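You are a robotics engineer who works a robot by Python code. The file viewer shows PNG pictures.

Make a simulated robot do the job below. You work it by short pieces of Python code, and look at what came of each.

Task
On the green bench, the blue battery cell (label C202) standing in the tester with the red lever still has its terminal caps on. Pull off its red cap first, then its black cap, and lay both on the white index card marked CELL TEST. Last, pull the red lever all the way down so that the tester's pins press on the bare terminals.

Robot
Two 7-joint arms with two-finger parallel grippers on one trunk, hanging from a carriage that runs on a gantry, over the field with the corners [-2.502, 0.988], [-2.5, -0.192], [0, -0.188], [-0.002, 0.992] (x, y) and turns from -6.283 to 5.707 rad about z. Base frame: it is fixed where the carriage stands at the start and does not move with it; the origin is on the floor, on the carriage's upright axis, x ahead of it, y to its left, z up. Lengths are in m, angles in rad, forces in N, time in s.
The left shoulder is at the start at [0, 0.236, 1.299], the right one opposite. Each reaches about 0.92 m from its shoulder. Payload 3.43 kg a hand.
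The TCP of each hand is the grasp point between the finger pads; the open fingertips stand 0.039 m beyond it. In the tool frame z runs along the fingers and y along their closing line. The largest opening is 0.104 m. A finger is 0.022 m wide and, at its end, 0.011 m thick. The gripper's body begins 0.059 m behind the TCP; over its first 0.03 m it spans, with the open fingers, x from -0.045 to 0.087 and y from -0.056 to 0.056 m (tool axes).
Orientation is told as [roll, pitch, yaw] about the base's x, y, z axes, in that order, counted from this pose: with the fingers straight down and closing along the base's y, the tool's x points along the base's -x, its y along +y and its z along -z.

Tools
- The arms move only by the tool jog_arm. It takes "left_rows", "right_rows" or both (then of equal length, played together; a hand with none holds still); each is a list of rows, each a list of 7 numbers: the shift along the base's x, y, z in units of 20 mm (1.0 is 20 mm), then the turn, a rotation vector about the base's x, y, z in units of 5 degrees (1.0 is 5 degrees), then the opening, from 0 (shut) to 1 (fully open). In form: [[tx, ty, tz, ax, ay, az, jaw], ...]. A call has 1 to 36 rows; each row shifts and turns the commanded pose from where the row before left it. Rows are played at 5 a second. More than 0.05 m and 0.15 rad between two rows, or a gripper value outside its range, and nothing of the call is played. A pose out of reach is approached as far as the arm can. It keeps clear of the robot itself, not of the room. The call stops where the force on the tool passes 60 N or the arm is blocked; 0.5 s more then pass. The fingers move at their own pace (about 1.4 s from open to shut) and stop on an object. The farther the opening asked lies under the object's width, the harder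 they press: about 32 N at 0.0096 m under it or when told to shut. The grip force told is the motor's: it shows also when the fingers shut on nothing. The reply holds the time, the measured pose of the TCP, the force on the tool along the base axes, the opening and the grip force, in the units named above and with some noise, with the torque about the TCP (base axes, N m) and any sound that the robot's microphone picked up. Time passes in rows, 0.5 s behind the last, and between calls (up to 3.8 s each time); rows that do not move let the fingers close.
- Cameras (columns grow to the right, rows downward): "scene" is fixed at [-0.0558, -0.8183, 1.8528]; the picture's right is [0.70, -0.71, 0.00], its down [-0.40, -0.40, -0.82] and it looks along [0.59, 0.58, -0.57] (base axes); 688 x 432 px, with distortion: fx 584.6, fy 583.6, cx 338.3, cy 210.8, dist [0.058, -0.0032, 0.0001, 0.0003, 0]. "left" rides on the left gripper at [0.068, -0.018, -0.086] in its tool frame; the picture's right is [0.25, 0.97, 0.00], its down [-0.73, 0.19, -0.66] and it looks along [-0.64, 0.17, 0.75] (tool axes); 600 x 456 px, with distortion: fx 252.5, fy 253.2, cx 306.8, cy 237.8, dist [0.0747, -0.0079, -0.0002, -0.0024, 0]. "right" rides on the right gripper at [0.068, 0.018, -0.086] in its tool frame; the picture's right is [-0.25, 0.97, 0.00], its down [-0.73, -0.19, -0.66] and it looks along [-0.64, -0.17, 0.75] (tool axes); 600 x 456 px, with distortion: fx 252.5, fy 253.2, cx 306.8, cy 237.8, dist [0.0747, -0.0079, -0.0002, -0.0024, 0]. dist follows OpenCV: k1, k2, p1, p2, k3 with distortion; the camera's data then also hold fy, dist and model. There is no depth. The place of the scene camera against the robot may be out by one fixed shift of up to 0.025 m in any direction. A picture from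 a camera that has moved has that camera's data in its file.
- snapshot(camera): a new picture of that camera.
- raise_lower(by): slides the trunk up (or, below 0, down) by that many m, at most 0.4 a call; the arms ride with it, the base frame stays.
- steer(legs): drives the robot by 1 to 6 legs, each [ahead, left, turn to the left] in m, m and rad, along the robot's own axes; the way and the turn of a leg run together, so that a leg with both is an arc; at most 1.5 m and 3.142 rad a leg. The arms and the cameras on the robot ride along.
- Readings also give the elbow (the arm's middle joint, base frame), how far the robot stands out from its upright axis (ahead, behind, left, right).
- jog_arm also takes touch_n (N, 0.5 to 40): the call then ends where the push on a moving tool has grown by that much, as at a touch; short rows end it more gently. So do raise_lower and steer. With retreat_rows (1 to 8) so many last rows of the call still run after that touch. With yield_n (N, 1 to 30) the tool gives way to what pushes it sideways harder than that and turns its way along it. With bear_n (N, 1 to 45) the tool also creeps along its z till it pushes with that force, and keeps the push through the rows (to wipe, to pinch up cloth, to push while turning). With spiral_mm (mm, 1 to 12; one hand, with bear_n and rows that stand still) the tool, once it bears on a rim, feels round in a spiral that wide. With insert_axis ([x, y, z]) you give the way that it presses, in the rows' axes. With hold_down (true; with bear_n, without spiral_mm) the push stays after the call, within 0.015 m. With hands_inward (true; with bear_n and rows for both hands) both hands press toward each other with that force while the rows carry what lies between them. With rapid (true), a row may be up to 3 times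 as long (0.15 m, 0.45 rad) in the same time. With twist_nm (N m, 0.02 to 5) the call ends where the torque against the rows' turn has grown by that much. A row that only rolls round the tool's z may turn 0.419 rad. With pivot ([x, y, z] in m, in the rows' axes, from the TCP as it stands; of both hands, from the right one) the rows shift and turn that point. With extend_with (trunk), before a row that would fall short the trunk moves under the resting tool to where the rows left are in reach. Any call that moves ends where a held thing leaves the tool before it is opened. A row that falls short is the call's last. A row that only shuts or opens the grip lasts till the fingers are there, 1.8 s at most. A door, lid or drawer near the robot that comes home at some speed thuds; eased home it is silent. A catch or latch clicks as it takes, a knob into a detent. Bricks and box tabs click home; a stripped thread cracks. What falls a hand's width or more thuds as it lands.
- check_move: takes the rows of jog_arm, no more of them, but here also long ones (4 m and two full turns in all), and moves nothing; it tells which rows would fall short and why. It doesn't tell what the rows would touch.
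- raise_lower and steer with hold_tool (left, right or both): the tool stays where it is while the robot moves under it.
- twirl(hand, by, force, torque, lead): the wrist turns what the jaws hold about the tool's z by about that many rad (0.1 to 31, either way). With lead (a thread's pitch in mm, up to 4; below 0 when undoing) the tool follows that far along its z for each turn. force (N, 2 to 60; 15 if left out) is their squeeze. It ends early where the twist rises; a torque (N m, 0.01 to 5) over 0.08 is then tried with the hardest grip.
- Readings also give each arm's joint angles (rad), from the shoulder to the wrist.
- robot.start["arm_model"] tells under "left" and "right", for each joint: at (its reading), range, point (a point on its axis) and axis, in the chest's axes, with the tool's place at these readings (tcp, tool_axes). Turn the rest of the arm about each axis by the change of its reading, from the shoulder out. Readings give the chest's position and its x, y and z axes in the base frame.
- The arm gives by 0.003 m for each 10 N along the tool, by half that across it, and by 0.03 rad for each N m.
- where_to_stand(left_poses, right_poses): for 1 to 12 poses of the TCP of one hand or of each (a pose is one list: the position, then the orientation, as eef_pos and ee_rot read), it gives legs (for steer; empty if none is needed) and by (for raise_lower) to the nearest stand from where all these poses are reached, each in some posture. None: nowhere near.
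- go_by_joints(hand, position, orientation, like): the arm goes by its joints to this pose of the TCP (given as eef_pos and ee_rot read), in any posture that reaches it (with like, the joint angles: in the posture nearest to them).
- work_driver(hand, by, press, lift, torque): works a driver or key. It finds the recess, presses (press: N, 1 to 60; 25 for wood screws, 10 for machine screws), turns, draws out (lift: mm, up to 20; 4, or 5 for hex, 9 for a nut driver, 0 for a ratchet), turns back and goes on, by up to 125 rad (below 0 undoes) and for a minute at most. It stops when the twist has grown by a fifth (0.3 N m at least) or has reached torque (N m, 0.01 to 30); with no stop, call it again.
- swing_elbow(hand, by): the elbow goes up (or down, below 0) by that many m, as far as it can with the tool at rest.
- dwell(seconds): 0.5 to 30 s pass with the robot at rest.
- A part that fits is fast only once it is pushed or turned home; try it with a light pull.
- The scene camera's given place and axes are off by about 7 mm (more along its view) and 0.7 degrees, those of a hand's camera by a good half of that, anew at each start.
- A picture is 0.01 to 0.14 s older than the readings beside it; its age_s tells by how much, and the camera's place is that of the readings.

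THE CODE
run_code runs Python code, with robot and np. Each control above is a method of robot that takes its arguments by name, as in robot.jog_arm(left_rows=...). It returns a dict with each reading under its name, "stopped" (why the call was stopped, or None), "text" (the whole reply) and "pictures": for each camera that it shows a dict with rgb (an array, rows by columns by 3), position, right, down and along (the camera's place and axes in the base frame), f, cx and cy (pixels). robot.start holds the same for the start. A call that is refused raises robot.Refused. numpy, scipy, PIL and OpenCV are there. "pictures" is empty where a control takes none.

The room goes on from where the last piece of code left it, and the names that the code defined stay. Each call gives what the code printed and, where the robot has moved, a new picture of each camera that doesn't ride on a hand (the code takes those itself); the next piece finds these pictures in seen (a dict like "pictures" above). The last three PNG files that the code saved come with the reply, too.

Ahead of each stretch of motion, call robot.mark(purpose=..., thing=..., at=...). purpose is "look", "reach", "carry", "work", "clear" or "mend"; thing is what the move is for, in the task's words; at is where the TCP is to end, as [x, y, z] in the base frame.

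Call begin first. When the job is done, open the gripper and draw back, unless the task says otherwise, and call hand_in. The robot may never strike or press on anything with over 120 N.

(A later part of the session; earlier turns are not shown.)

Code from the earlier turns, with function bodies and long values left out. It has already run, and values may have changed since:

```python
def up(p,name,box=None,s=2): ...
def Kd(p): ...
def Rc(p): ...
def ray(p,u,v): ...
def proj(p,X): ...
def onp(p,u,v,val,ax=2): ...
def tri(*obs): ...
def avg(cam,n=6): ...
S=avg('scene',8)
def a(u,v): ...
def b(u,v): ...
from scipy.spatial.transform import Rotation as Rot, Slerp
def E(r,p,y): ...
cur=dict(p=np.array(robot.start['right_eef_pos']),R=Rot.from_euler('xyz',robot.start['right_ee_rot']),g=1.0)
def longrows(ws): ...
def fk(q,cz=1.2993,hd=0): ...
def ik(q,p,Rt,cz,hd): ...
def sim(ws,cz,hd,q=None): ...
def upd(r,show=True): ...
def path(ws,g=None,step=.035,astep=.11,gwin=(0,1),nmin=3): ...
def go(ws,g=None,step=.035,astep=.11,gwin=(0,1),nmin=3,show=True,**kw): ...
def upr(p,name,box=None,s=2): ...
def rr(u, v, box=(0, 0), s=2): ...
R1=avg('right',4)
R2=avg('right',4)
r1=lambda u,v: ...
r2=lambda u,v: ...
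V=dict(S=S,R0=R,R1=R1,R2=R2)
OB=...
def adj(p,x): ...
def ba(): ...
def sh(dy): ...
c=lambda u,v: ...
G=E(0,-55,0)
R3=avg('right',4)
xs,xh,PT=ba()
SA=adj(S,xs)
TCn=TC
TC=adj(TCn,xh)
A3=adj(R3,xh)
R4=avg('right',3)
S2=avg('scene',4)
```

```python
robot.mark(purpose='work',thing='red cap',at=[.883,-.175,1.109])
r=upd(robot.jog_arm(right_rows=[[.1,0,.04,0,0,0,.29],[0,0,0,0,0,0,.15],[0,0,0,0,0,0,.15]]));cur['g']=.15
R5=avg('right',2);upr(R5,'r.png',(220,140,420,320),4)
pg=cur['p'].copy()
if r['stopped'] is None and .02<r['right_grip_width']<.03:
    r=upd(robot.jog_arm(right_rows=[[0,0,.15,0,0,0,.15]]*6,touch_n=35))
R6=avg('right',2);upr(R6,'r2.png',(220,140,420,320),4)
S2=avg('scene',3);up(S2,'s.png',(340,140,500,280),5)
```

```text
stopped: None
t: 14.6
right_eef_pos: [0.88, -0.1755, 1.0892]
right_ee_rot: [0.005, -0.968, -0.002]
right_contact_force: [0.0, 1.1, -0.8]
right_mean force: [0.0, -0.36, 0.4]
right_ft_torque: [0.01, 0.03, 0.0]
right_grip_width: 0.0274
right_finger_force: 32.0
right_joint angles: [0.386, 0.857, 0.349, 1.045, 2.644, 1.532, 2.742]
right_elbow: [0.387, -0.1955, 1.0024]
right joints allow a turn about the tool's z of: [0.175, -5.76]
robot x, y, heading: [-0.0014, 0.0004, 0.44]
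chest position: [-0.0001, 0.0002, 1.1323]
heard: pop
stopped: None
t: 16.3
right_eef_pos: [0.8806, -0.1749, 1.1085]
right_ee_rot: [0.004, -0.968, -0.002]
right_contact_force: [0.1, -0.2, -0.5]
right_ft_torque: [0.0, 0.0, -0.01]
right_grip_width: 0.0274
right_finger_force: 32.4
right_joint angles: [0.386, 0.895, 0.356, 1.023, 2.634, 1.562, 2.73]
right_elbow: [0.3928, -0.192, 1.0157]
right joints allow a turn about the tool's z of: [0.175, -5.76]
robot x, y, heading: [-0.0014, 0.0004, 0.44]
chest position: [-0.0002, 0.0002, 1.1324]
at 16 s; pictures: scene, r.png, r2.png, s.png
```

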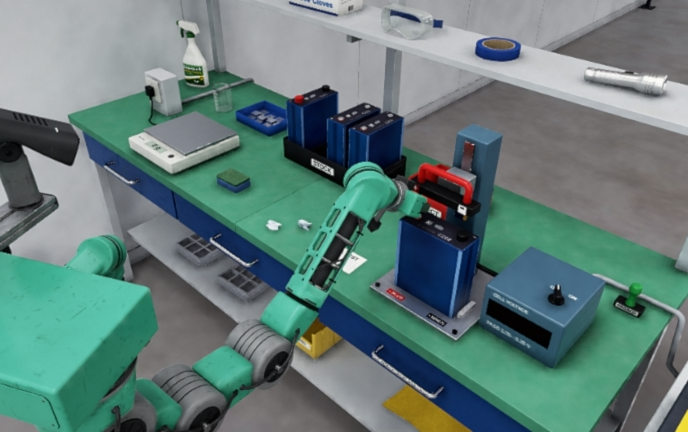

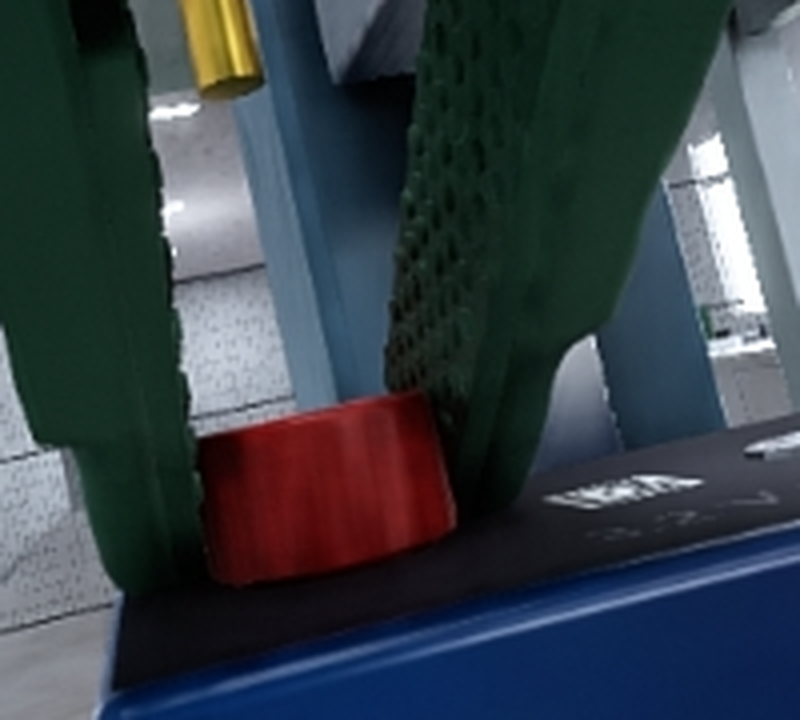

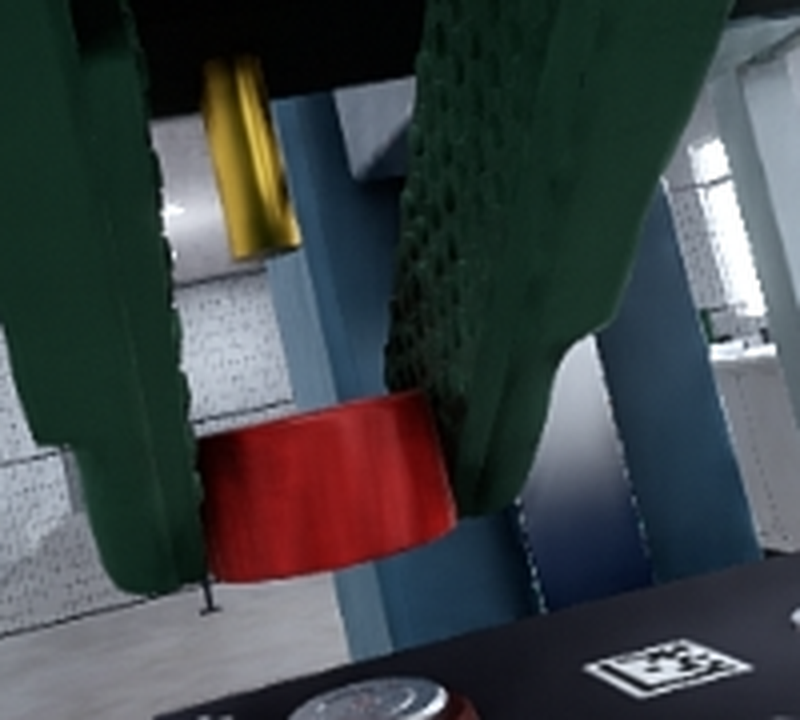

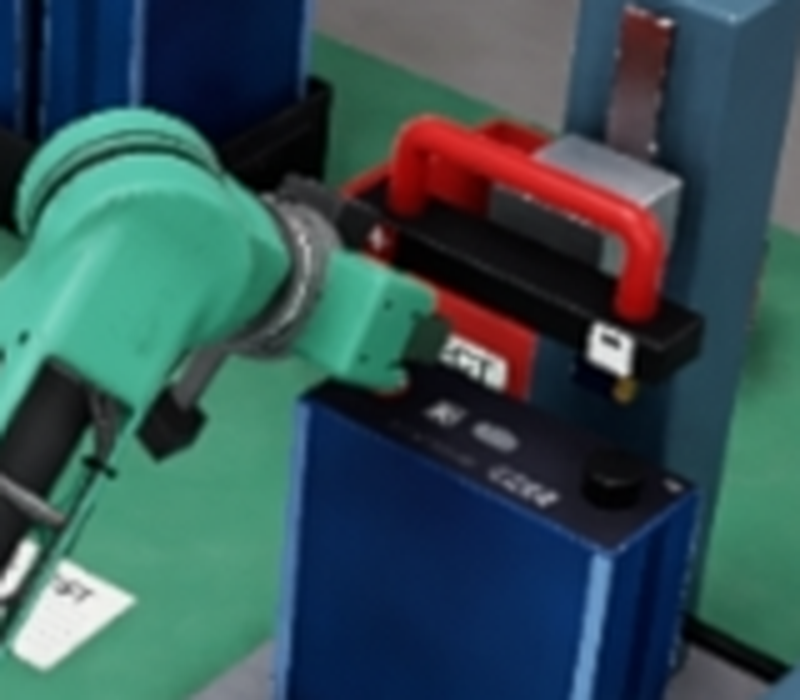

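```python
zb=.852
card=np.array([onp(SA,*b(*q),zb) for q in [(66,118),(158,54),(337,150),(246,220)]]);print(card,onp(SA,*b(0,182),zb))
Gc=E(0,-50,15)
off=E(0,-55.4,0).inv().apply(np.array([.8925,-.1747,1.0665])-pg)
tgt=np.array([.843,.062,zb])-Gc.apply(off);print(tgt)
ws=[((.825,-.15,1.112),G),((.80,-.04,1.07),E(0,-52,8)),((tgt[0]-.004,tgt[1]-.004,.95),Gc),(tgt+[0,0,.03],Gc)]
ck=robot.check_move(right_rows=path(ws+[(tgt,Gc)]))['text'];print(ck)
if 'every row' in ck:
    robot.mark(purpose='carry',thing='red cap',at=[float(x) for x in tgt])
    go(ws)
R7=avg('right',3);upr(R7,'r.png')
S2=avg('scene',3);up(S2,'s.png',(260,190,420,320),6)
```

```text
[[ 0.8126  0.1025  0.852 ]
 [ 0.8881  0.1066  0.852 ]
 [ 0.8939 -0.0231  0.852 ]
 [ 0.8183 -0.0271  0.852 ]] [0.7508 0.0887 0.852 ]
[0.8333 0.0586 0.8758]
every row is in reach
stopped: None
t: 19.2
right_eef_pos: [0.8327, 0.0587, 0.9058]
right_ee_rot: [-0.001, -0.873, 0.263]
right_contact_force: [0.0, 0.4, 0.0]
right_ft_torque: [-0.01, 0.01, -0.03]
right_grip_width: 0.0274
right_finger_force: 31.8
right_joint angles: [0.066, 0.684, 0.227, 1.04, 2.681, 1.278, 2.911]
right_elbow: [0.3398, -0.1187, 0.9377]
right joints allow a turn about the tool's z of: [0.0, -5.934]
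robot x, y, heading: [-0.0014, 0.0004, 0.44]
chest position: [-0.0002, 0.0002, 1.1324]
at 19 s; pictures: scene, r.png, s.png
```

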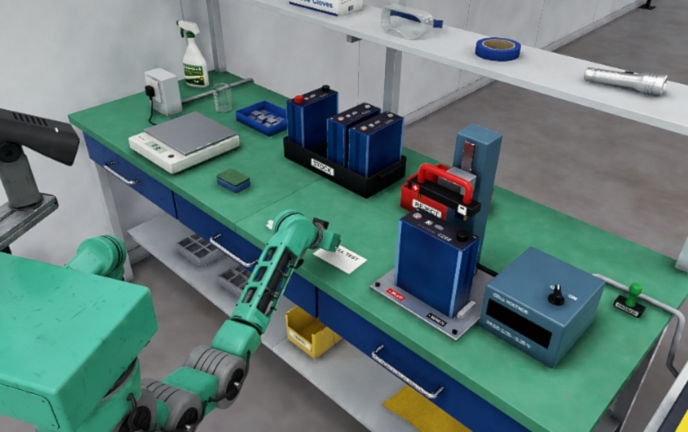

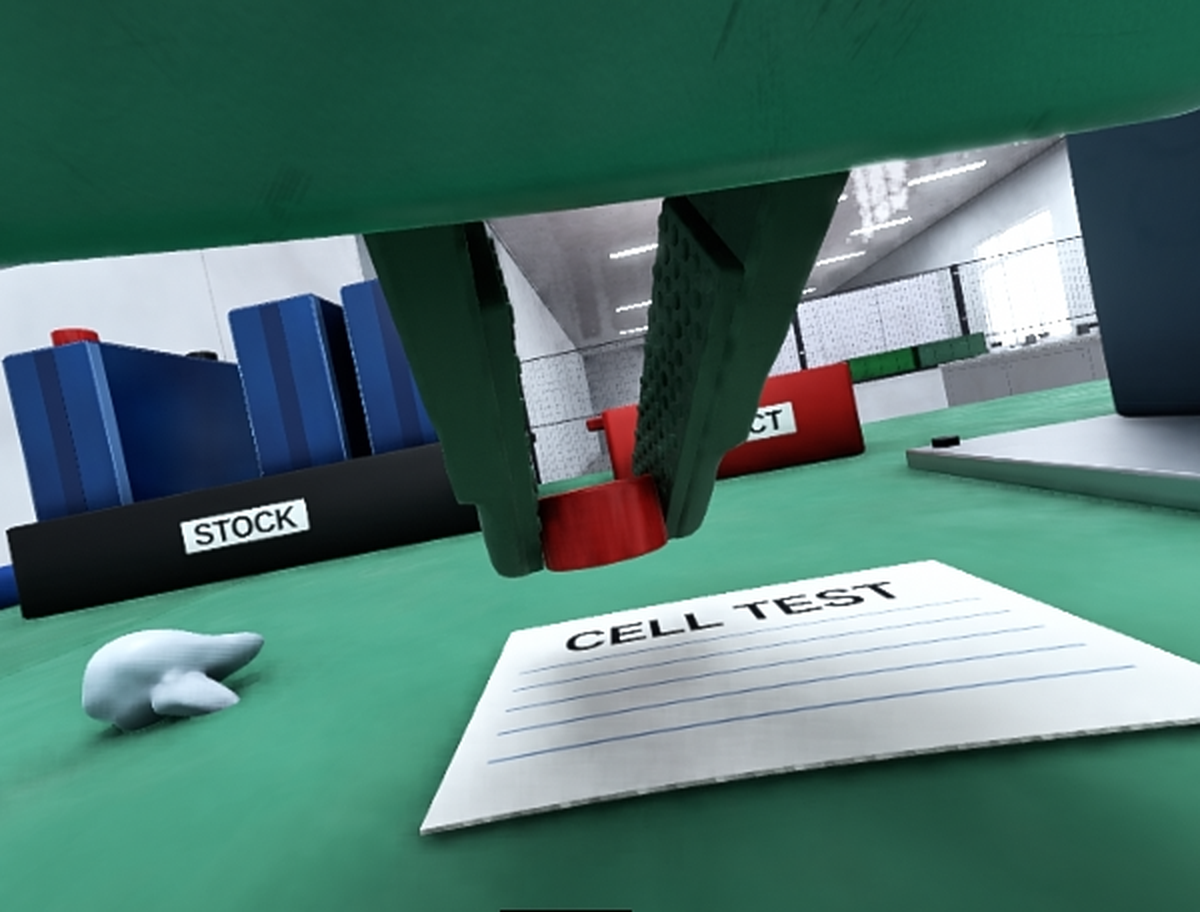

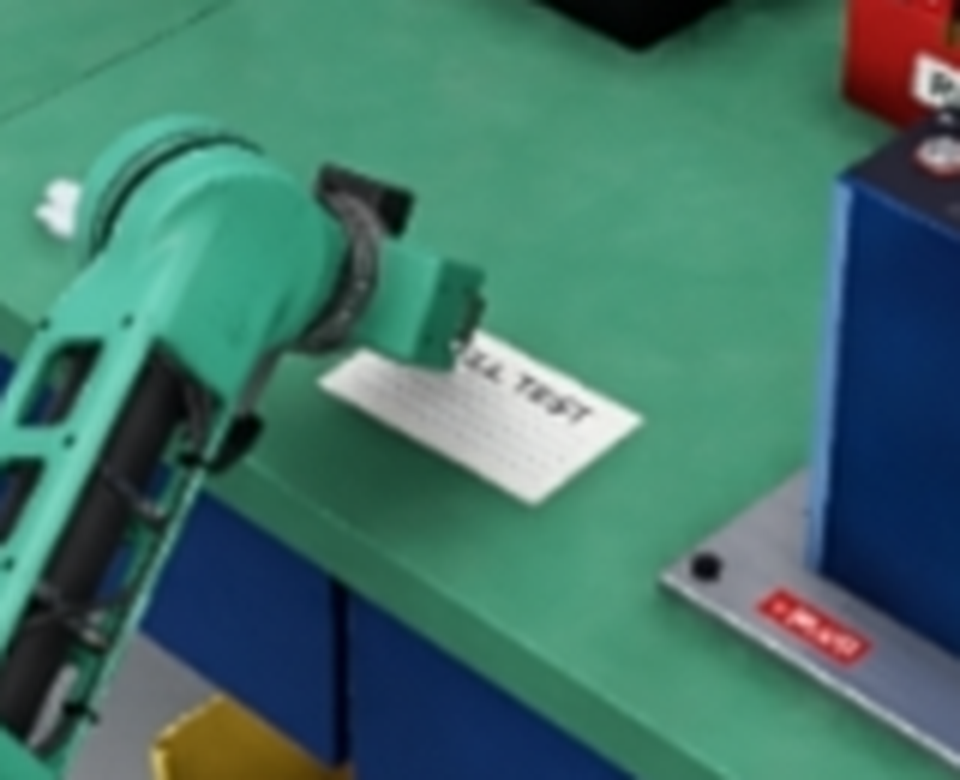

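```python
A7=adj(R7,xh)
cs=[tri((SA,*b(*s_)),(A7,*rr(*r_))) for s_,r_ in (((66,118),(420,831)),((158,54),(511,632)),((337,150),(934,560)))]
for x in cs:print(x)
zc=np.mean([x[0][2] for x in cs])
if abs(zc-.852)<.006:
    robot.mark(purpose='carry',thing='red cap',at=[float(x) for x in tgt])
    d=cur['p'][2]-(zc+.0238)
    rows=[[0,0,-(d-.007)/.02/3,0,0,0,.15]]*3+[[0,0,-.075,0,0,0,.15]]*8
    r=upd(robot.jog_arm(right_rows=rows,touch_n=2.5))
    R8=avg('right',3);upr(R8,'r.png')
```

```text
(array([0.806 , 0.0936, 0.8574]), [array([0.4, 1. ]), array([7. , 7.1])])
(array([0.8836, 0.1003, 0.8552]), [array([0.5, 0.8]), array([3.4, 2.2])])
(array([ 0.8907, -0.0258,  0.854 ]), [array([0. , 0.5]), array([1.8, 1.6])])
stopped: stopped in row 11 (right hand): the force on the tool changed by as much as was asked; the commanded pose now lies on the row's line, as far along as the tool got
t: 22.3
right_eef_pos: [0.8332, 0.0577, 0.8767]
right_ee_rot: [-0.001, -0.873, 0.263]
right_contact_force: [-0.4, -0.5, 0.9]
right_ft_torque: [0.03, 0.01, 0.04]
right_grip_width: 0.0274
right_finger_force: 32.5
right_joint angles: [0.066, 0.668, 0.201, 1.028, 2.7, 1.213, 2.939]
right_elbow: [0.3353, -0.1235, 0.9292]
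right joints allow a turn about the tool's z of: [0.0, -5.934]
robot x, y, heading: [-0.0014, 0.0004, 0.44]
chest position: [-0.0001, 0.0002, 1.1323]
stopped in row 11 (right hand): the force on the tool changed by as much as was asked; the commanded pose now lies on the row's line, as far along as the tool got
at 22 s; pictures: scene, r.png
```

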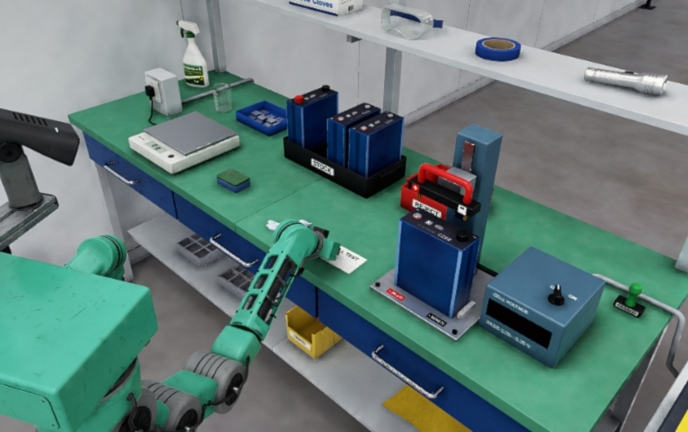

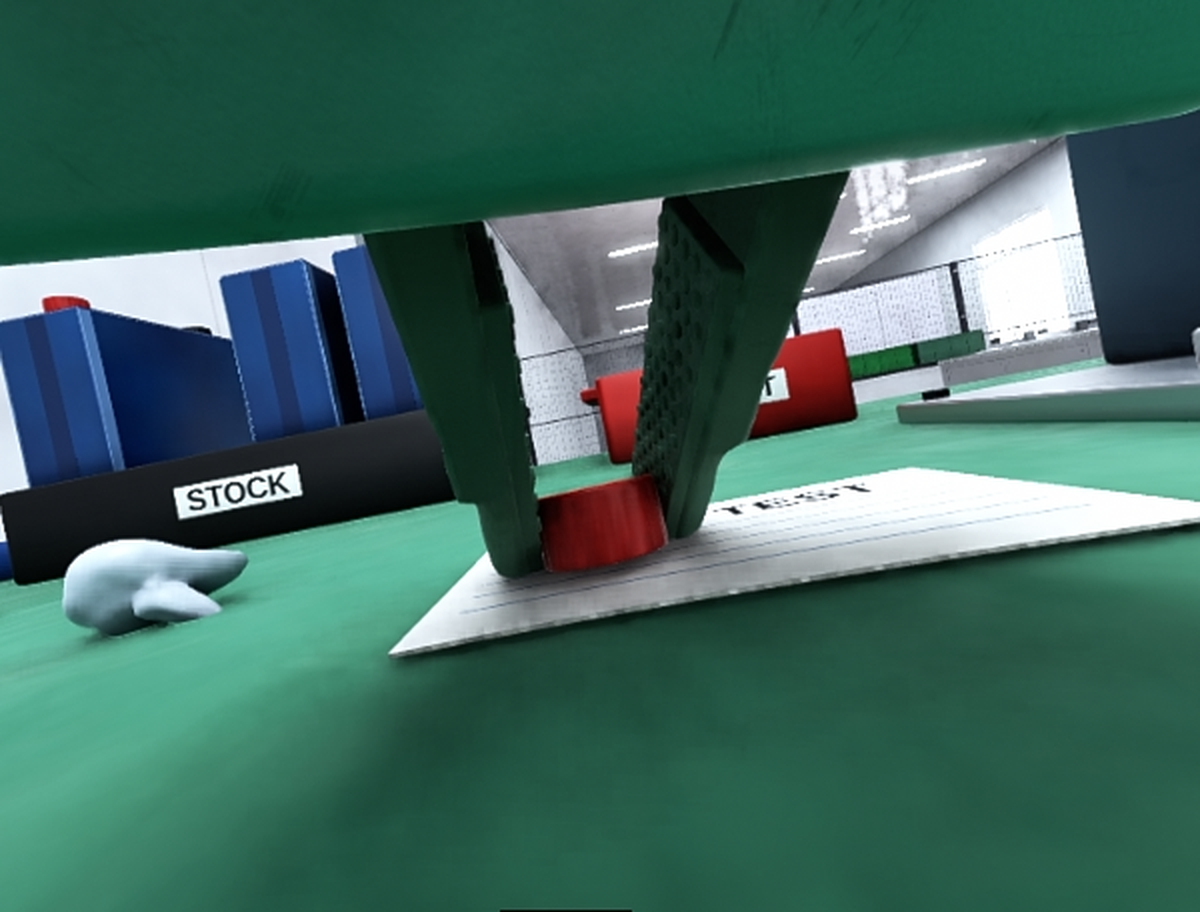

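```python
robot.mark(purpose='clear',thing='red cap',at=[.825,.055,.92])
upd(robot.jog_arm(right_rows=[[0,0,0,0,0,0,.26],[0,0,.06,0,0,0,.34],[0,0,.02,0,0,0,.34]]));cur['g']=.34
ws=[((.825,.055,.925),Gc),((.785,-.04,1.06),E(0,-52,8)),((.785,-.2,1.108),G),((.81,-.29,1.106),G),((.848,-.2977,1.098),G)]
ck=robot.check_move(right_rows=path(ws+[((.882,-.2977,1.09),G)]))['text'];print(ck)
if 'every row' in ck and cur['r']['right_grip_width']>.032:
    robot.mark(purpose='reach',thing='black cap',at=[.882,-.2977,1.0915])
    go(ws)
R9=avg('right',3);upr(R9,'r.png');upr(R9,'r2.png',(220,160,420,340),5)
S2=avg('scene',3);up(S2,'s.png',(290,150,500,320),5)
```

```text
stopped: None
t: 23.1
right_eef_pos: [0.8325, 0.0582, 0.8778]
right_ee_rot: [-0.001, -0.873, 0.263]
right_contact_force: [0.1, -0.8, 0.9]
right_ft_torque: [0.01, 0.01, -0.01]
right_grip_width: 0.0345
right_finger_force: 0.0
right_joint angles: [0.066, 0.668, 0.202, 1.028, 2.698, 1.215, 2.939]
right_elbow: [0.3308, -0.1197, 0.9302]
right joints allow a turn about the tool's z of: [0.0, -5.934]
robot x, y, heading: [-0.0014, 0.0004, 0.44]
chest position: [-0.0001, 0.0002, 1.1323]
every row is in reach
stopped: None
t: 27.0
right_eef_pos: [0.8478, -0.2967, 1.1]
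right_ee_rot: [-0.001, -0.955, 0.0]
right_contact_force: [-0.4, -0.5, 0.8]
right_ft_torque: [0.0, 0.02, -0.03]
right_grip_width: 0.0345
right_finger_force: 0.0
right_joint angles: [0.593, 0.782, 0.419, 1.127, 2.765, 1.648, 2.538]
right_elbow: [0.3783, -0.2557, 0.9934]
right joints allow a turn about the tool's z of: [0.349, -5.585]
robot x, y, heading: [-0.0014, 0.0004, 0.44]
chest position: [-0.0003, 0.0002, 1.1324]
at 27 s; pictures: scene, r.png, r2.png, s.png
```

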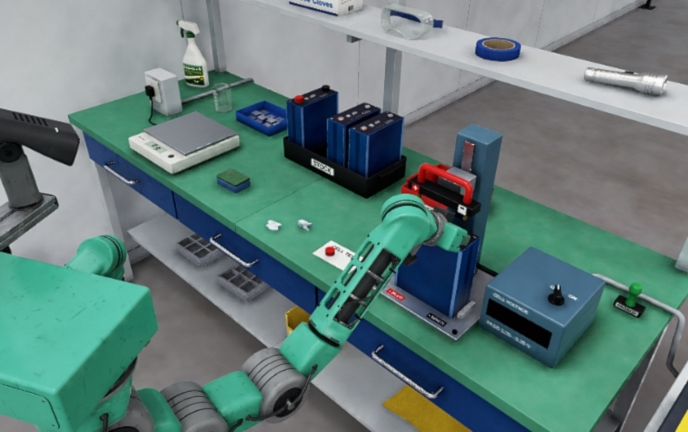

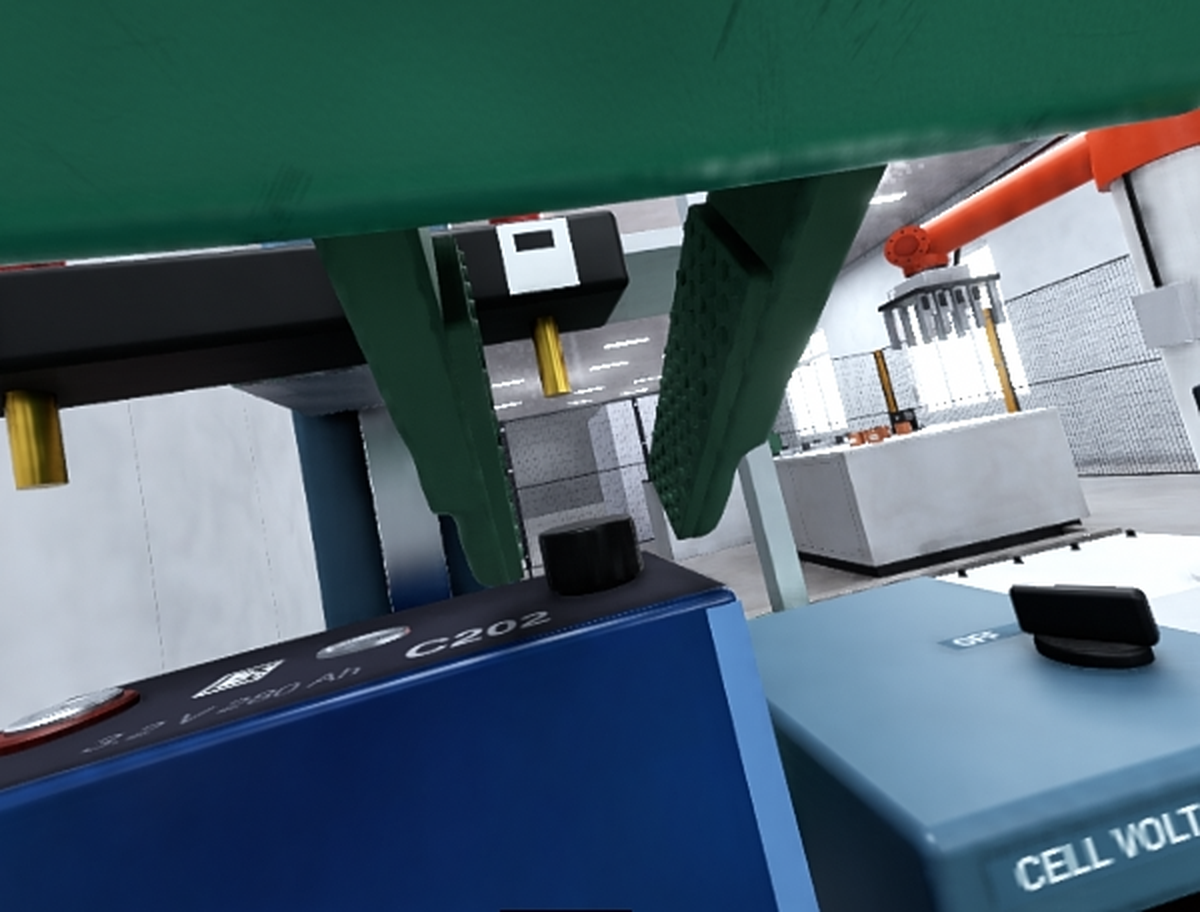

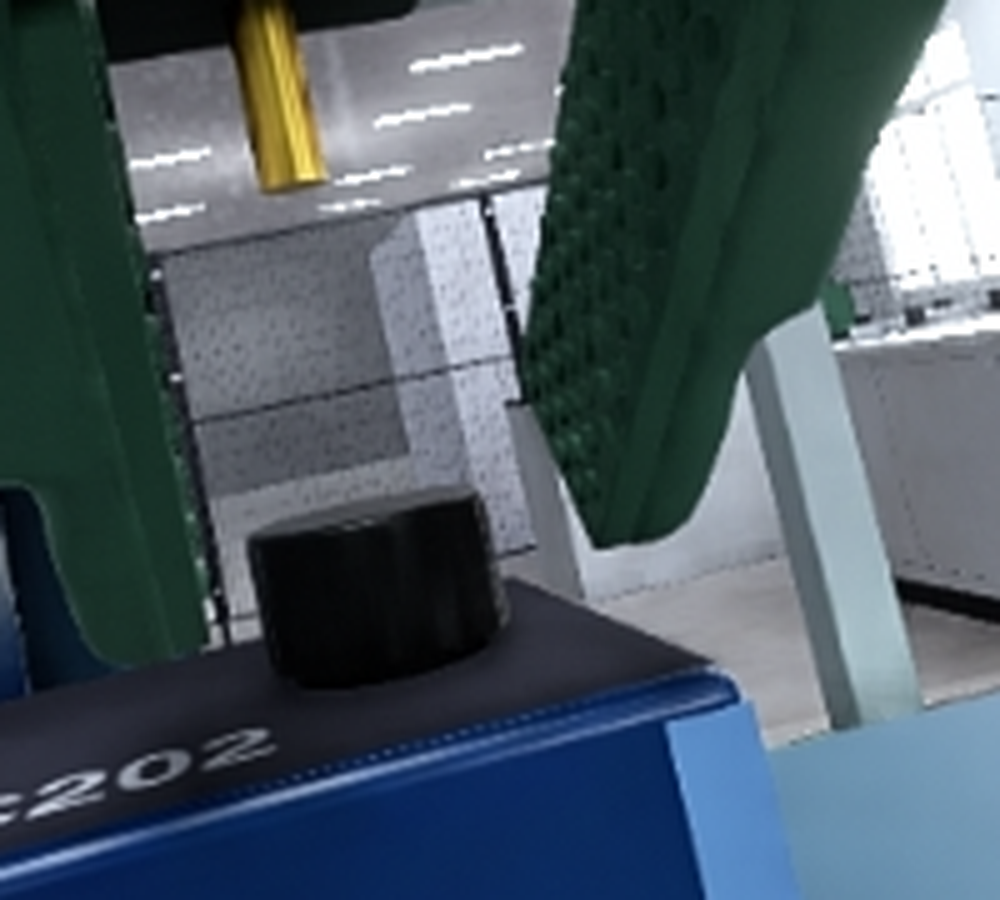

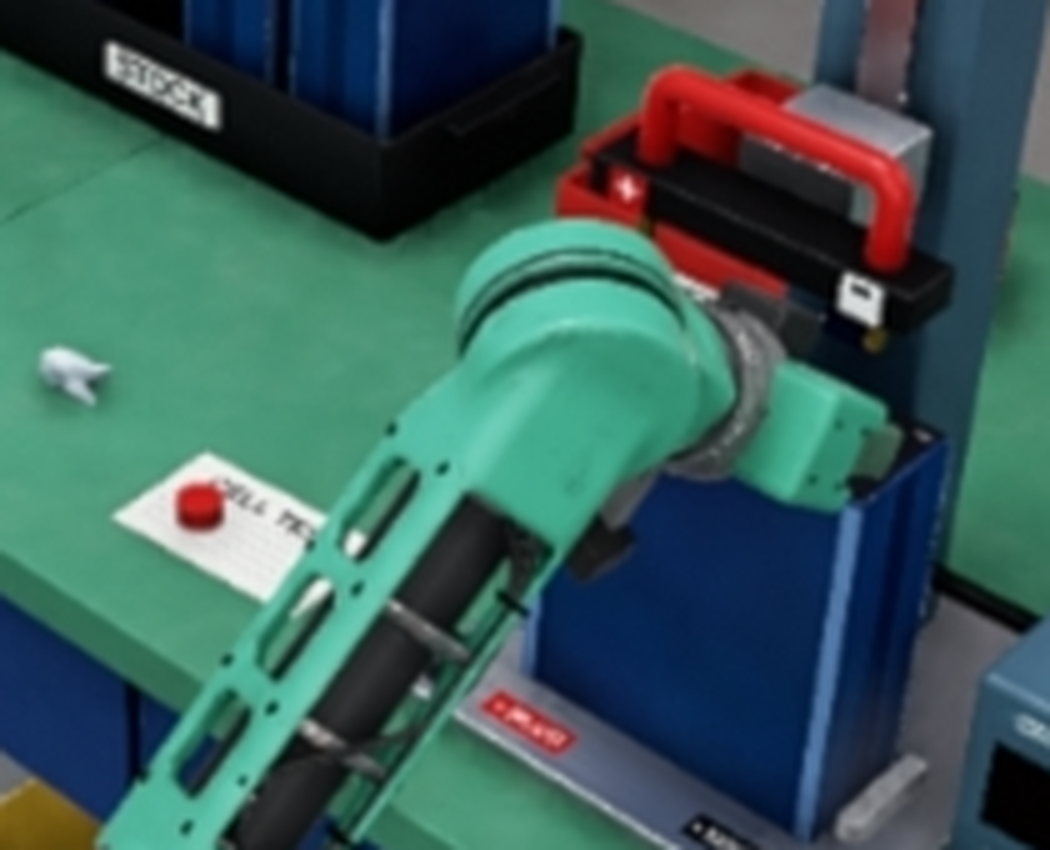

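```python
A9=adj(R9,xh)
pts=np.array([onp(A9,*r2(*q),.8925,0) for q in ((246,538),(480,488),(274,672),(509,622))]);print(pts)
yb=pts[:,1].mean();print(yb)
print(tri((A9,*r2(294,187)),(A3,*rr(910,328))),tri((A9,*rr(42,486)),(A3,*r2(284,193))))
tb=np.array([.882,yb,1.0915+(pts[:2,2].mean()-1.083)]);print(tb)
if abs(yb+.2977)<.003 and abs(tb[2]-1.0915)<.003:
    robot.mark(purpose='reach',thing='black cap',at=[float(x) for x in tb])
    go([(tb+[0,0,.001],G)],step=.015,touch_n=5)
R10=avg('right',3);upr(R10,'r2.png',(220,160,420,340),5)
```

```text
[[ 0.8925 -0.2854  1.0834]
 [ 0.8925 -0.3126  1.0829]
 [ 0.8925 -0.2855  1.0686]
 [ 0.8925 -0.3125  1.0677]]
-0.2989946281824587
(array([ 0.8953, -0.2991,  1.1211]), [array([-0.2, -0.9]), array([0. , 0.8])]) (array([ 0.8928, -0.1741,  1.1212]), [array([-0.5, -1.5]), array([0.2, 1.1])])
[ 0.882  -0.299   1.0917]
stopped: None
t: 29.1
right_eef_pos: [0.8846, -0.2994, 1.0925]
right_ee_rot: [-0.001, -0.956, 0.0]
right_contact_force: [-0.2, -0.3, -0.4]
right_ft_torque: [0.01, 0.02, 0.0]
right_grip_width: 0.0345
right_finger_force: 0.0
right_joint angles: [0.588, 0.901, 0.339, 0.991, 2.813, 1.524, 2.581]
right_elbow: [0.3881, -0.2569, 1.0127]
right joints allow a turn about the tool's z of: [0.349, -5.585]
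robot x, y, heading: [-0.0014, 0.0004, 0.44]
chest position: [-0.0003, 0.0002, 1.1324]
at 29 s; pictures: scene, r2.png
```

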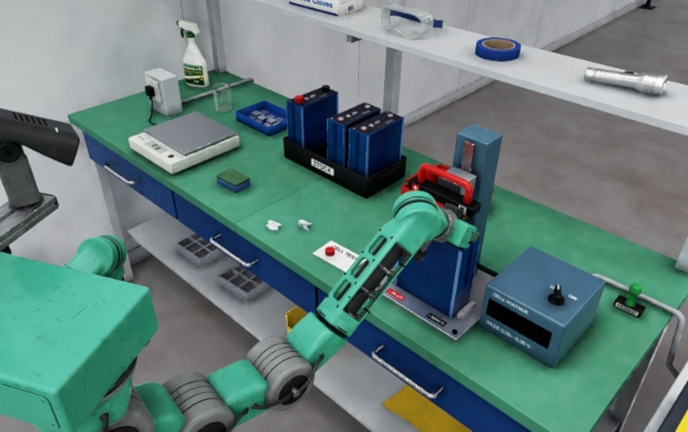

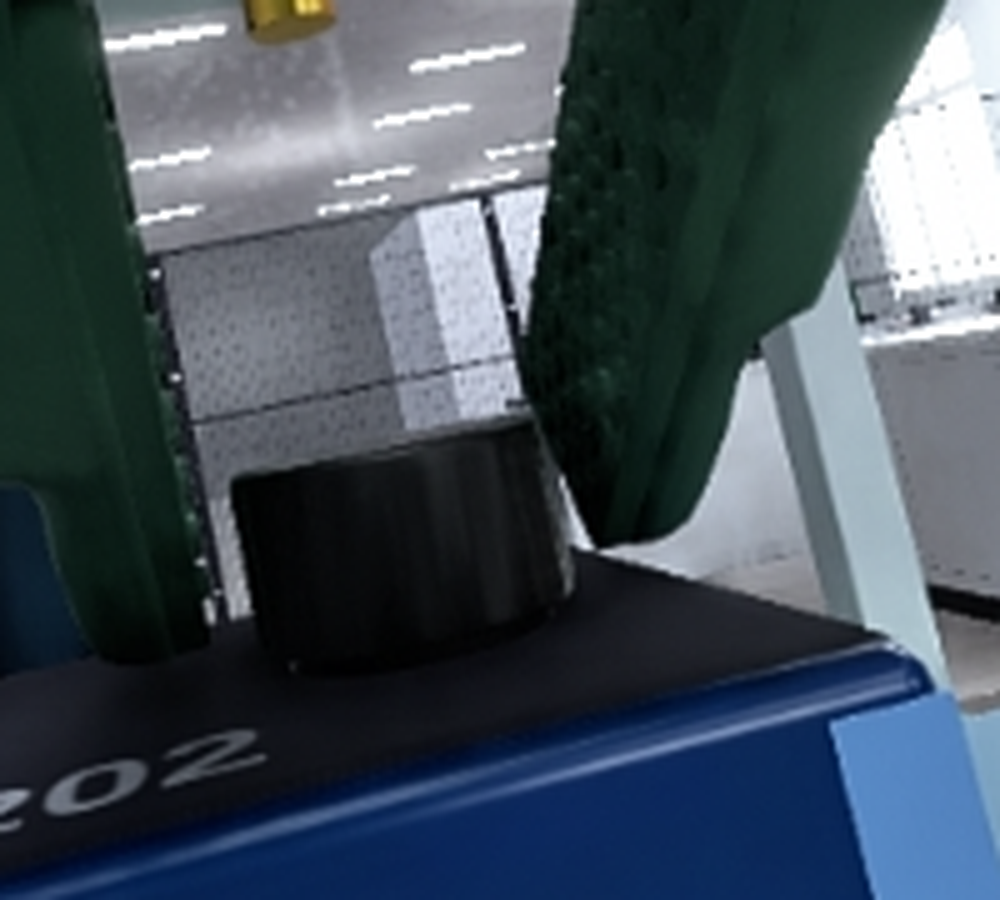

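```python
robot.mark(purpose='work',thing='black cap',at=[.883,-.299,1.109])
r=upd(robot.jog_arm(right_rows=[[0,0,0,0,0,0,.29],[0,0,-.07,0,0,0,.15],[0,0,0,0,0,0,.15]]));cur['g']=.15
pg2=cur['p'].copy();Qg2=cur['R']
if r['stopped'] is None and .02<r['right_grip_width']<.03:
    r=upd(robot.jog_arm(right_rows=[[0,0,.15,0,0,0,.15]]*6,touch_n=35))
R6=avg('right',2);upr(R6,'r2.png',(220,140,440,360),4)
```

```text
stopped: None
t: 30.2
right_eef_pos: [0.8849, -0.2994, 1.0922]
right_ee_rot: [-0.002, -0.958, 0.0]
right_contact_force: [-0.4, -0.5, 2.3]
right_ft_torque: [0.03, 0.02, -0.02]
right_grip_width: 0.0266
right_finger_force: 32.0
right_joint angles: [0.588, 0.899, 0.339, 0.993, 2.815, 1.522, 2.581]
right_elbow: [0.3881, -0.2569, 1.0127]
right joints allow a turn about the tool's z of: [0.349, -5.585]
robot x, y, heading: [-0.0014, 0.0004, 0.44]
chest position: [-0.0, 0.0001, 1.1324]
heard: pop
stopped: None
t: 31.8
right_eef_pos: [0.8846, -0.2986, 1.11]
right_ee_rot: [-0.003, -0.956, -0.001]
right_contact_force: [0.0, 0.1, -0.4]
right_ft_torque: [-0.04, 0.0, 0.05]
right_grip_width: 0.0266
right_finger_force: 32.1
right_joint angles: [0.588, 0.934, 0.346, 0.974, 2.805, 1.55, 2.573]
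right_elbow: [0.3954, -0.2538, 1.0249]
right joints allow a turn about the tool's z of: [0.349, -5.585]
robot x, y, heading: [-0.0014, 0.0004, 0.44]
chest position: [-0.0001, 0.0002, 1.1324]
at 32 s; pictures: scene, r2.png
```

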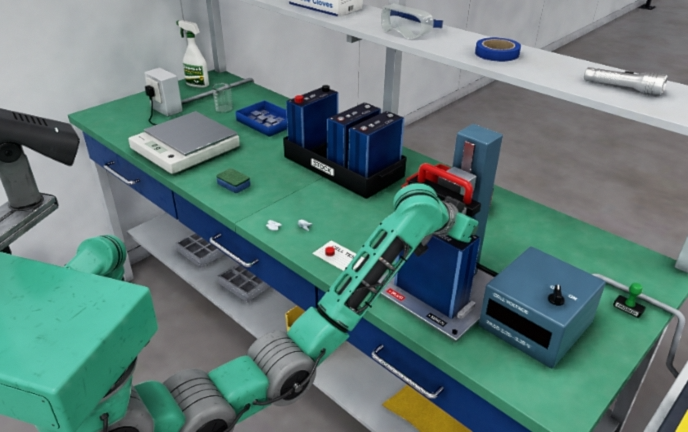

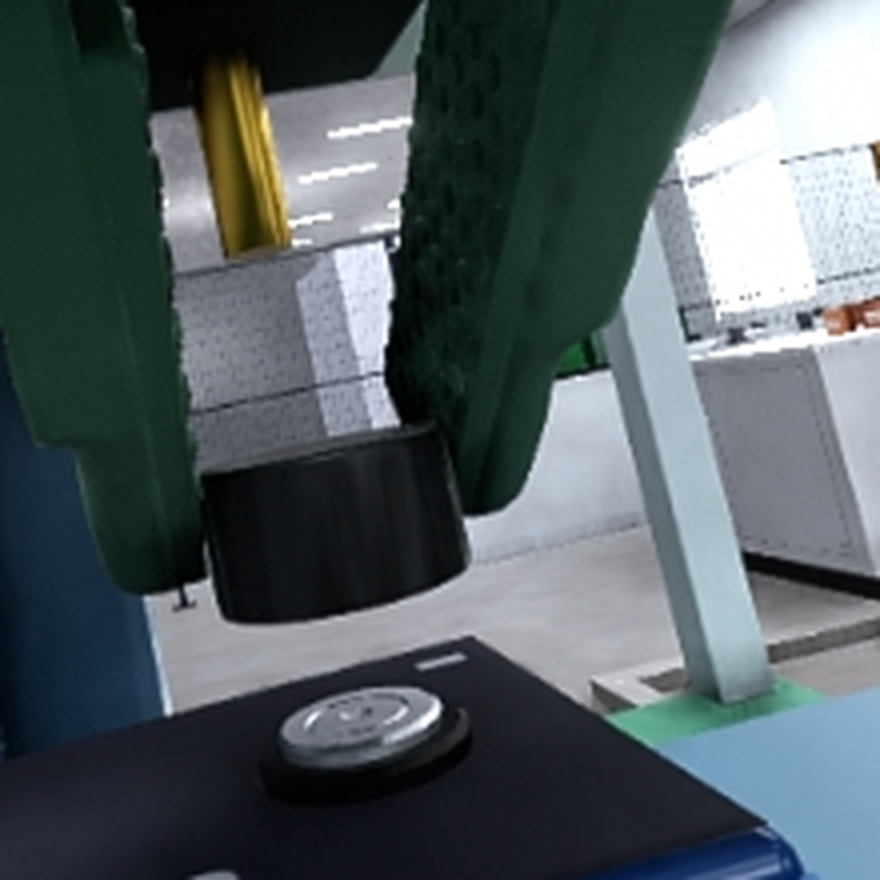

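```python
Gc=E(0,-51,13)
off=Qg2.inv().apply(np.array([.893,-.299,1.0665])-pg2)
tgt=np.array([.846,.006,.8535])-Gc.apply(off);print(tgt)
ws=[((.82,-.28,1.112),G),((.795,-.17,1.10),G),((.80,-.04,1.02),E(0,-52,9)),((tgt[0]-.004,tgt[1]-.003,.93),Gc),(tgt+[0,0,.012],Gc)]
ck=robot.check_move(right_rows=path(ws+[(tgt,Gc)]))['text'];print(ck)
if 'every row' in ck:
    robot.mark(purpose='carry',thing='black cap',at=[float(x) for x in tgt])
    r=go(ws)
    if r['stopped'] is None:
        r=upd(robot.jog_arm(right_rows=[[0,0,-.2,0,0,0,.15]]*2+[[0,0,-.075,0,0,0,.15]]*7,touch_n=2.5))
R7=avg('right',3);upr(R7,'r.png')
```

```text
[0.8399 0.0041 0.8797]
every row is in reach
stopped: None
t: 35.5
right_eef_pos: [0.838, 0.0037, 0.8916]
right_ee_rot: [0.0, -0.898, 0.225]
right_contact_force: [-0.2, 0.4, -1.0]
right_ft_torque: [0.0, 0.01, -0.02]
right_grip_width: 0.0266
right_finger_force: 32.1
right_joint angles: [0.147, 0.595, 0.25, 1.11, 2.73, 1.244, 2.876]
right_elbow: [0.3276, -0.1428, 0.9179]
right joints allow a turn about the tool's z of: [0.0, -5.934]
robot x, y, heading: [-0.0014, 0.0004, 0.44]
chest position: [-0.0002, 0.0002, 1.1324]
stopped: stopped in row 7 (right hand): the force on the tool changed by as much as was asked; the commanded pose now lies on the row's line, as far along as the tool got
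t: 37.4
right_eef_pos: [0.839, 0.0044, 0.878]
right_ee_rot: [0.0, -0.898, 0.225]
right_contact_force: [-0.1, -0.1, 0.2]
right_ft_torque: [-0.02, 0.0, 0.0]
right_grip_width: 0.0266
right_finger_force: 31.9
right_joint angles: [0.145, 0.592, 0.237, 1.101, 2.738, 1.215, 2.89]
right_elbow: [0.3264, -0.1403, 0.9195]
right joints allow a turn about the tool's z of: [0.0, -5.934]
robot x, y, heading: [-0.0014, 0.0004, 0.44]
chest position: [-0.0001, 0.0002, 1.1323]
stopped in row 7 (right hand): the force on the tool changed by as much as was asked; the commanded pose now lies on the row's line, as far along as the tool got
at 37 s; pictures: scene, r.png
```

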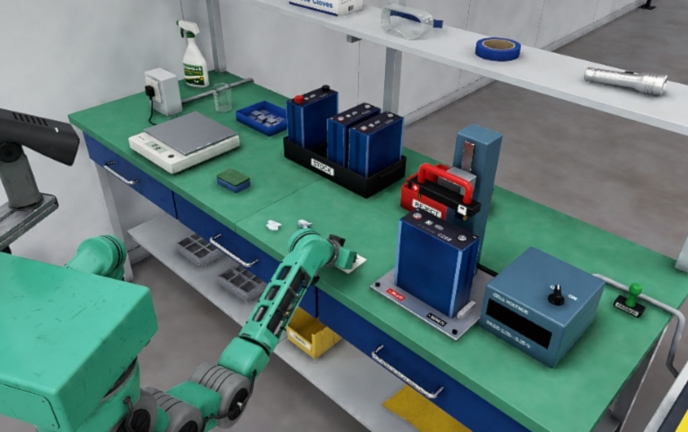

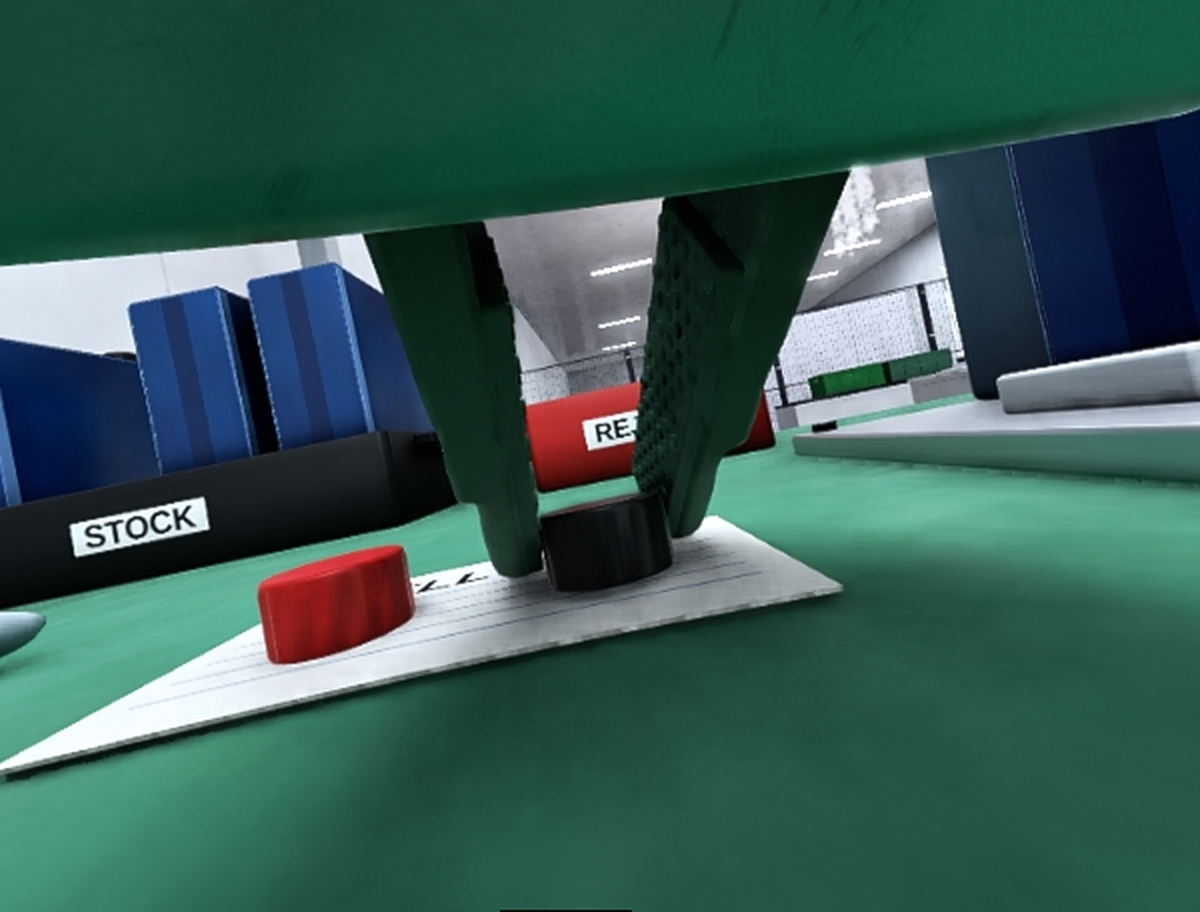

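```python
A1=adj(R1,xh);A2=adj(R2,xh)
for q in ((420,153),(428,212)):print('tube R1',onp(A1,*r1(*q),.8935,0))
for q in ((640,215),(646,253)):print('tube R2',onp(A2,*rr(*q),.8935,0))
print('tube S',onp(SA,*a(465,447),.8935,0))
print('corner',tri((SA,*a(315,395)),(A1,*r1(183,240)),(A2,*rr(530,255))))
print('block TL',tri((A1,*r1(292,316)),(A2,*rr(587,310))),'TR',tri((A1,*r1(506,280)),(A2,*rr(702,291))))
print('block back',onp(SA,*a(675,462),-.266,1))
for al,yaw in ((15,0),(20,0),(25,0)):
    H=E(0,-90+al,yaw)*Rot.from_euler('z',90,degrees=True)
    Hm=Slerp([0,1],Rot.concatenate([Gc,H]))
    ws=[((.83,.002,.925),Gc),((.785,-.07,1.07),Hm(.35)),((.785,-.19,1.2),Hm(.85)),((.84,-.2365,1.225),H),((.885,-.2365,1.212),H),((.885,-.2365,1.135),H)]
    print(al,robot.check_move(right_rows=path(ws))['text'])
    sim(ws,1.1324,.445,cur['r']['right_joint angles'])
```

```text
tube R1 [ 0.8935 -0.2452  1.2143]
tube R1 [ 0.8935 -0.2441  1.1995]
tube R2 [ 0.8935 -0.2353  1.2147]
tube R2 [ 0.8935 -0.2345  1.1975]
tube S [ 0.8935 -0.2391  1.2098]
corner (array([ 0.8947, -0.1826,  1.2044]), [array([0.2, 0.3]), array([0.2, 0.5]), array([ 0.3, -0.5])])
block TL (array([ 0.9213, -0.2091,  1.1843]), [array([0.3, 0. ]), array([-0.5, -0.1])]) TR (array([ 0.9142, -0.2665,  1.1821]), [array([0.1, 0.1]), array([-0.1, -0.1])])
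block back [ 0.9723 -0.266   1.1809]
15 every row is in reach
   [0.83  0.002 0.925] [0.14 0.59 0.29 1.15 2.69 1.35 2.84] 0.0
   [ 0.785 -0.07   1.07 ] [0.19 0.5  0.53 1.35 2.46 1.68 2.17] 0.0
   [ 0.785 -0.19   1.2  ] [0.39 0.56 0.65 1.38 2.59 1.61 1.34] 0.0
   [ 0.84   -0.2365  1.225 ] [0.49 0.73 0.56 1.2  2.79 1.4  1.14] 0.0
   [ 0.885  -0.2365  1.212 ] [0.49 0.86 0.46 1.05 2.84 1.25 1.19] 0.0
   [ 0.885  -0.2365  1.135 ] [0.49 0.86 0.07 1.38 2.86 1.19 1.21] 0.0
20 every row is in reach
   [0.83  0.002 0.925] [0.14 0.59 0.29 1.15 2.69 1.35 2.84] 0.0
   [ 0.785 -0.07   1.07 ] [0.19 0.51 0.53 1.34 2.47 1.72 2.14] 0.0
   [ 0.785 -0.19   1.2  ] [0.39 0.6  0.66 1.32 2.56 1.71 1.29] 0.0
   [ 0.84   -0.2365  1.225 ] [0.49 0.79 0.57 1.14 2.74 1.51 1.1 ] 0.0
   [ 0.885  -0.2365  1.212 ] [0.49 0.92 0.47 0.99 2.8  1.36 1.15] 0.0
   [ 0.885  -0.2365  1.135 ] [0.49 0.75 0.45 1.09 2.84 1.26 1.19] 0.0
25 every row is in reach
   [0.83  0.002 0.925] [0.14 0.59 0.29 1.15 2.69 1.35 2.84] 0.0
   [ 0.785 -0.07   1.07 ] [0.2  0.53 0.54 1.32 2.48 1.75 2.12] 0.0
   [ 0.785 -0.19   1.2  ] [0.4  0.65 0.67 1.26 2.53 1.81 1.24] 0.0
   [ 0.84   -0.2365  1.225 ] [0.49 0.85 0.57 1.07 2.7  1.62 1.06] 0.0
   [ 0.885  -0.2365  1.212 ] [0.48 0.98 0.46 0.92 2.76 1.46 1.12] 0.0
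   [ 0.885  -0.2365  1.135 ] [0.48 0.8  0.45 1.04 2.79 1.37 1.15] 0.0
at 37 s; pictures: scene
```

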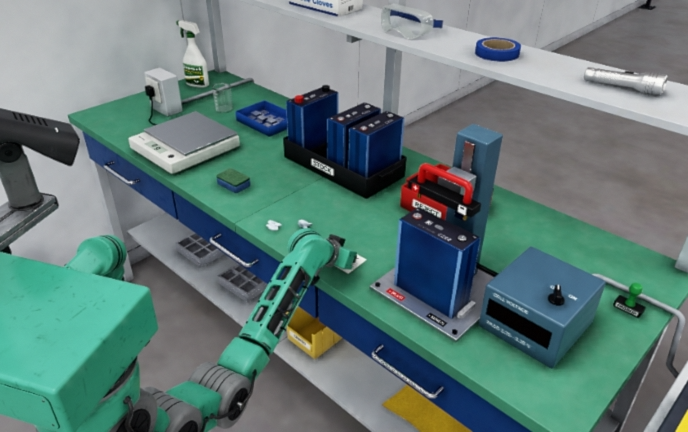

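```python
robot.mark(purpose='clear',thing='black cap',at=[.83,.002,.925])
upd(robot.jog_arm(right_rows=[[0,0,0,0,0,0,.26],[0,0,.04,0,0,0,.33],[0,0,.02,0,0,0,.33]]),False);cur['g']=.33
H=E(0,-70,0)*Rot.from_euler('z',90,degrees=True);Hm=Slerp([0,1],Rot.concatenate([Gc,H]))
ws=[((.83,.002,.925),Gc),((.785,-.07,1.07),Hm(.35)),((.785,-.19,1.2),Hm(.85)),((.84,-.2365,1.226),H)]
if cur['r']['right_grip_width']>.031:
    robot.mark(purpose='reach',thing='red lever',at=[.889,-.2365,1.208])
    go(ws)
R11=avg('right',3);upr(R11,'r.png')
S2=avg('scene',3);up(S2,'s.png',(300,120,510,300),5)
A11=adj(R11,xh)
for X in ((.894,-.2365,1.2065),(.894,-.2,1.2065),(.894,-.27,1.2065)):print((np.array([599,455])-proj(A11,X)[0]+.5)*2)
```

```text
stopped: None
t: 42.8
right_eef_pos: [0.84, -0.2338, 1.2256]
right_ee_rot: [-1.214, 0.003, 1.567]
right_contact_force: [0.2, -0.3, 0.1]
right_ft_torque: [0.03, 0.02, -0.02]
right_grip_width: 0.0341
right_finger_force: 0.0
right_joint angles: [0.485, 0.794, 0.572, 1.131, 2.728, 1.524, 1.101]
right_elbow: [0.3829, -0.2241, 1.0229]
right joints allow a turn about the tool's z of: [1.92, -4.014]
robot x, y, heading: [-0.0014, 0.0004, 0.44]
chest position: [-0.0002, 0.0001, 1.1323]
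[591.5724 579.929 ]
[562.9744 477.9954]
[628.203  711.0069]
at 43 s; pictures: scene, r.png, s.png
```

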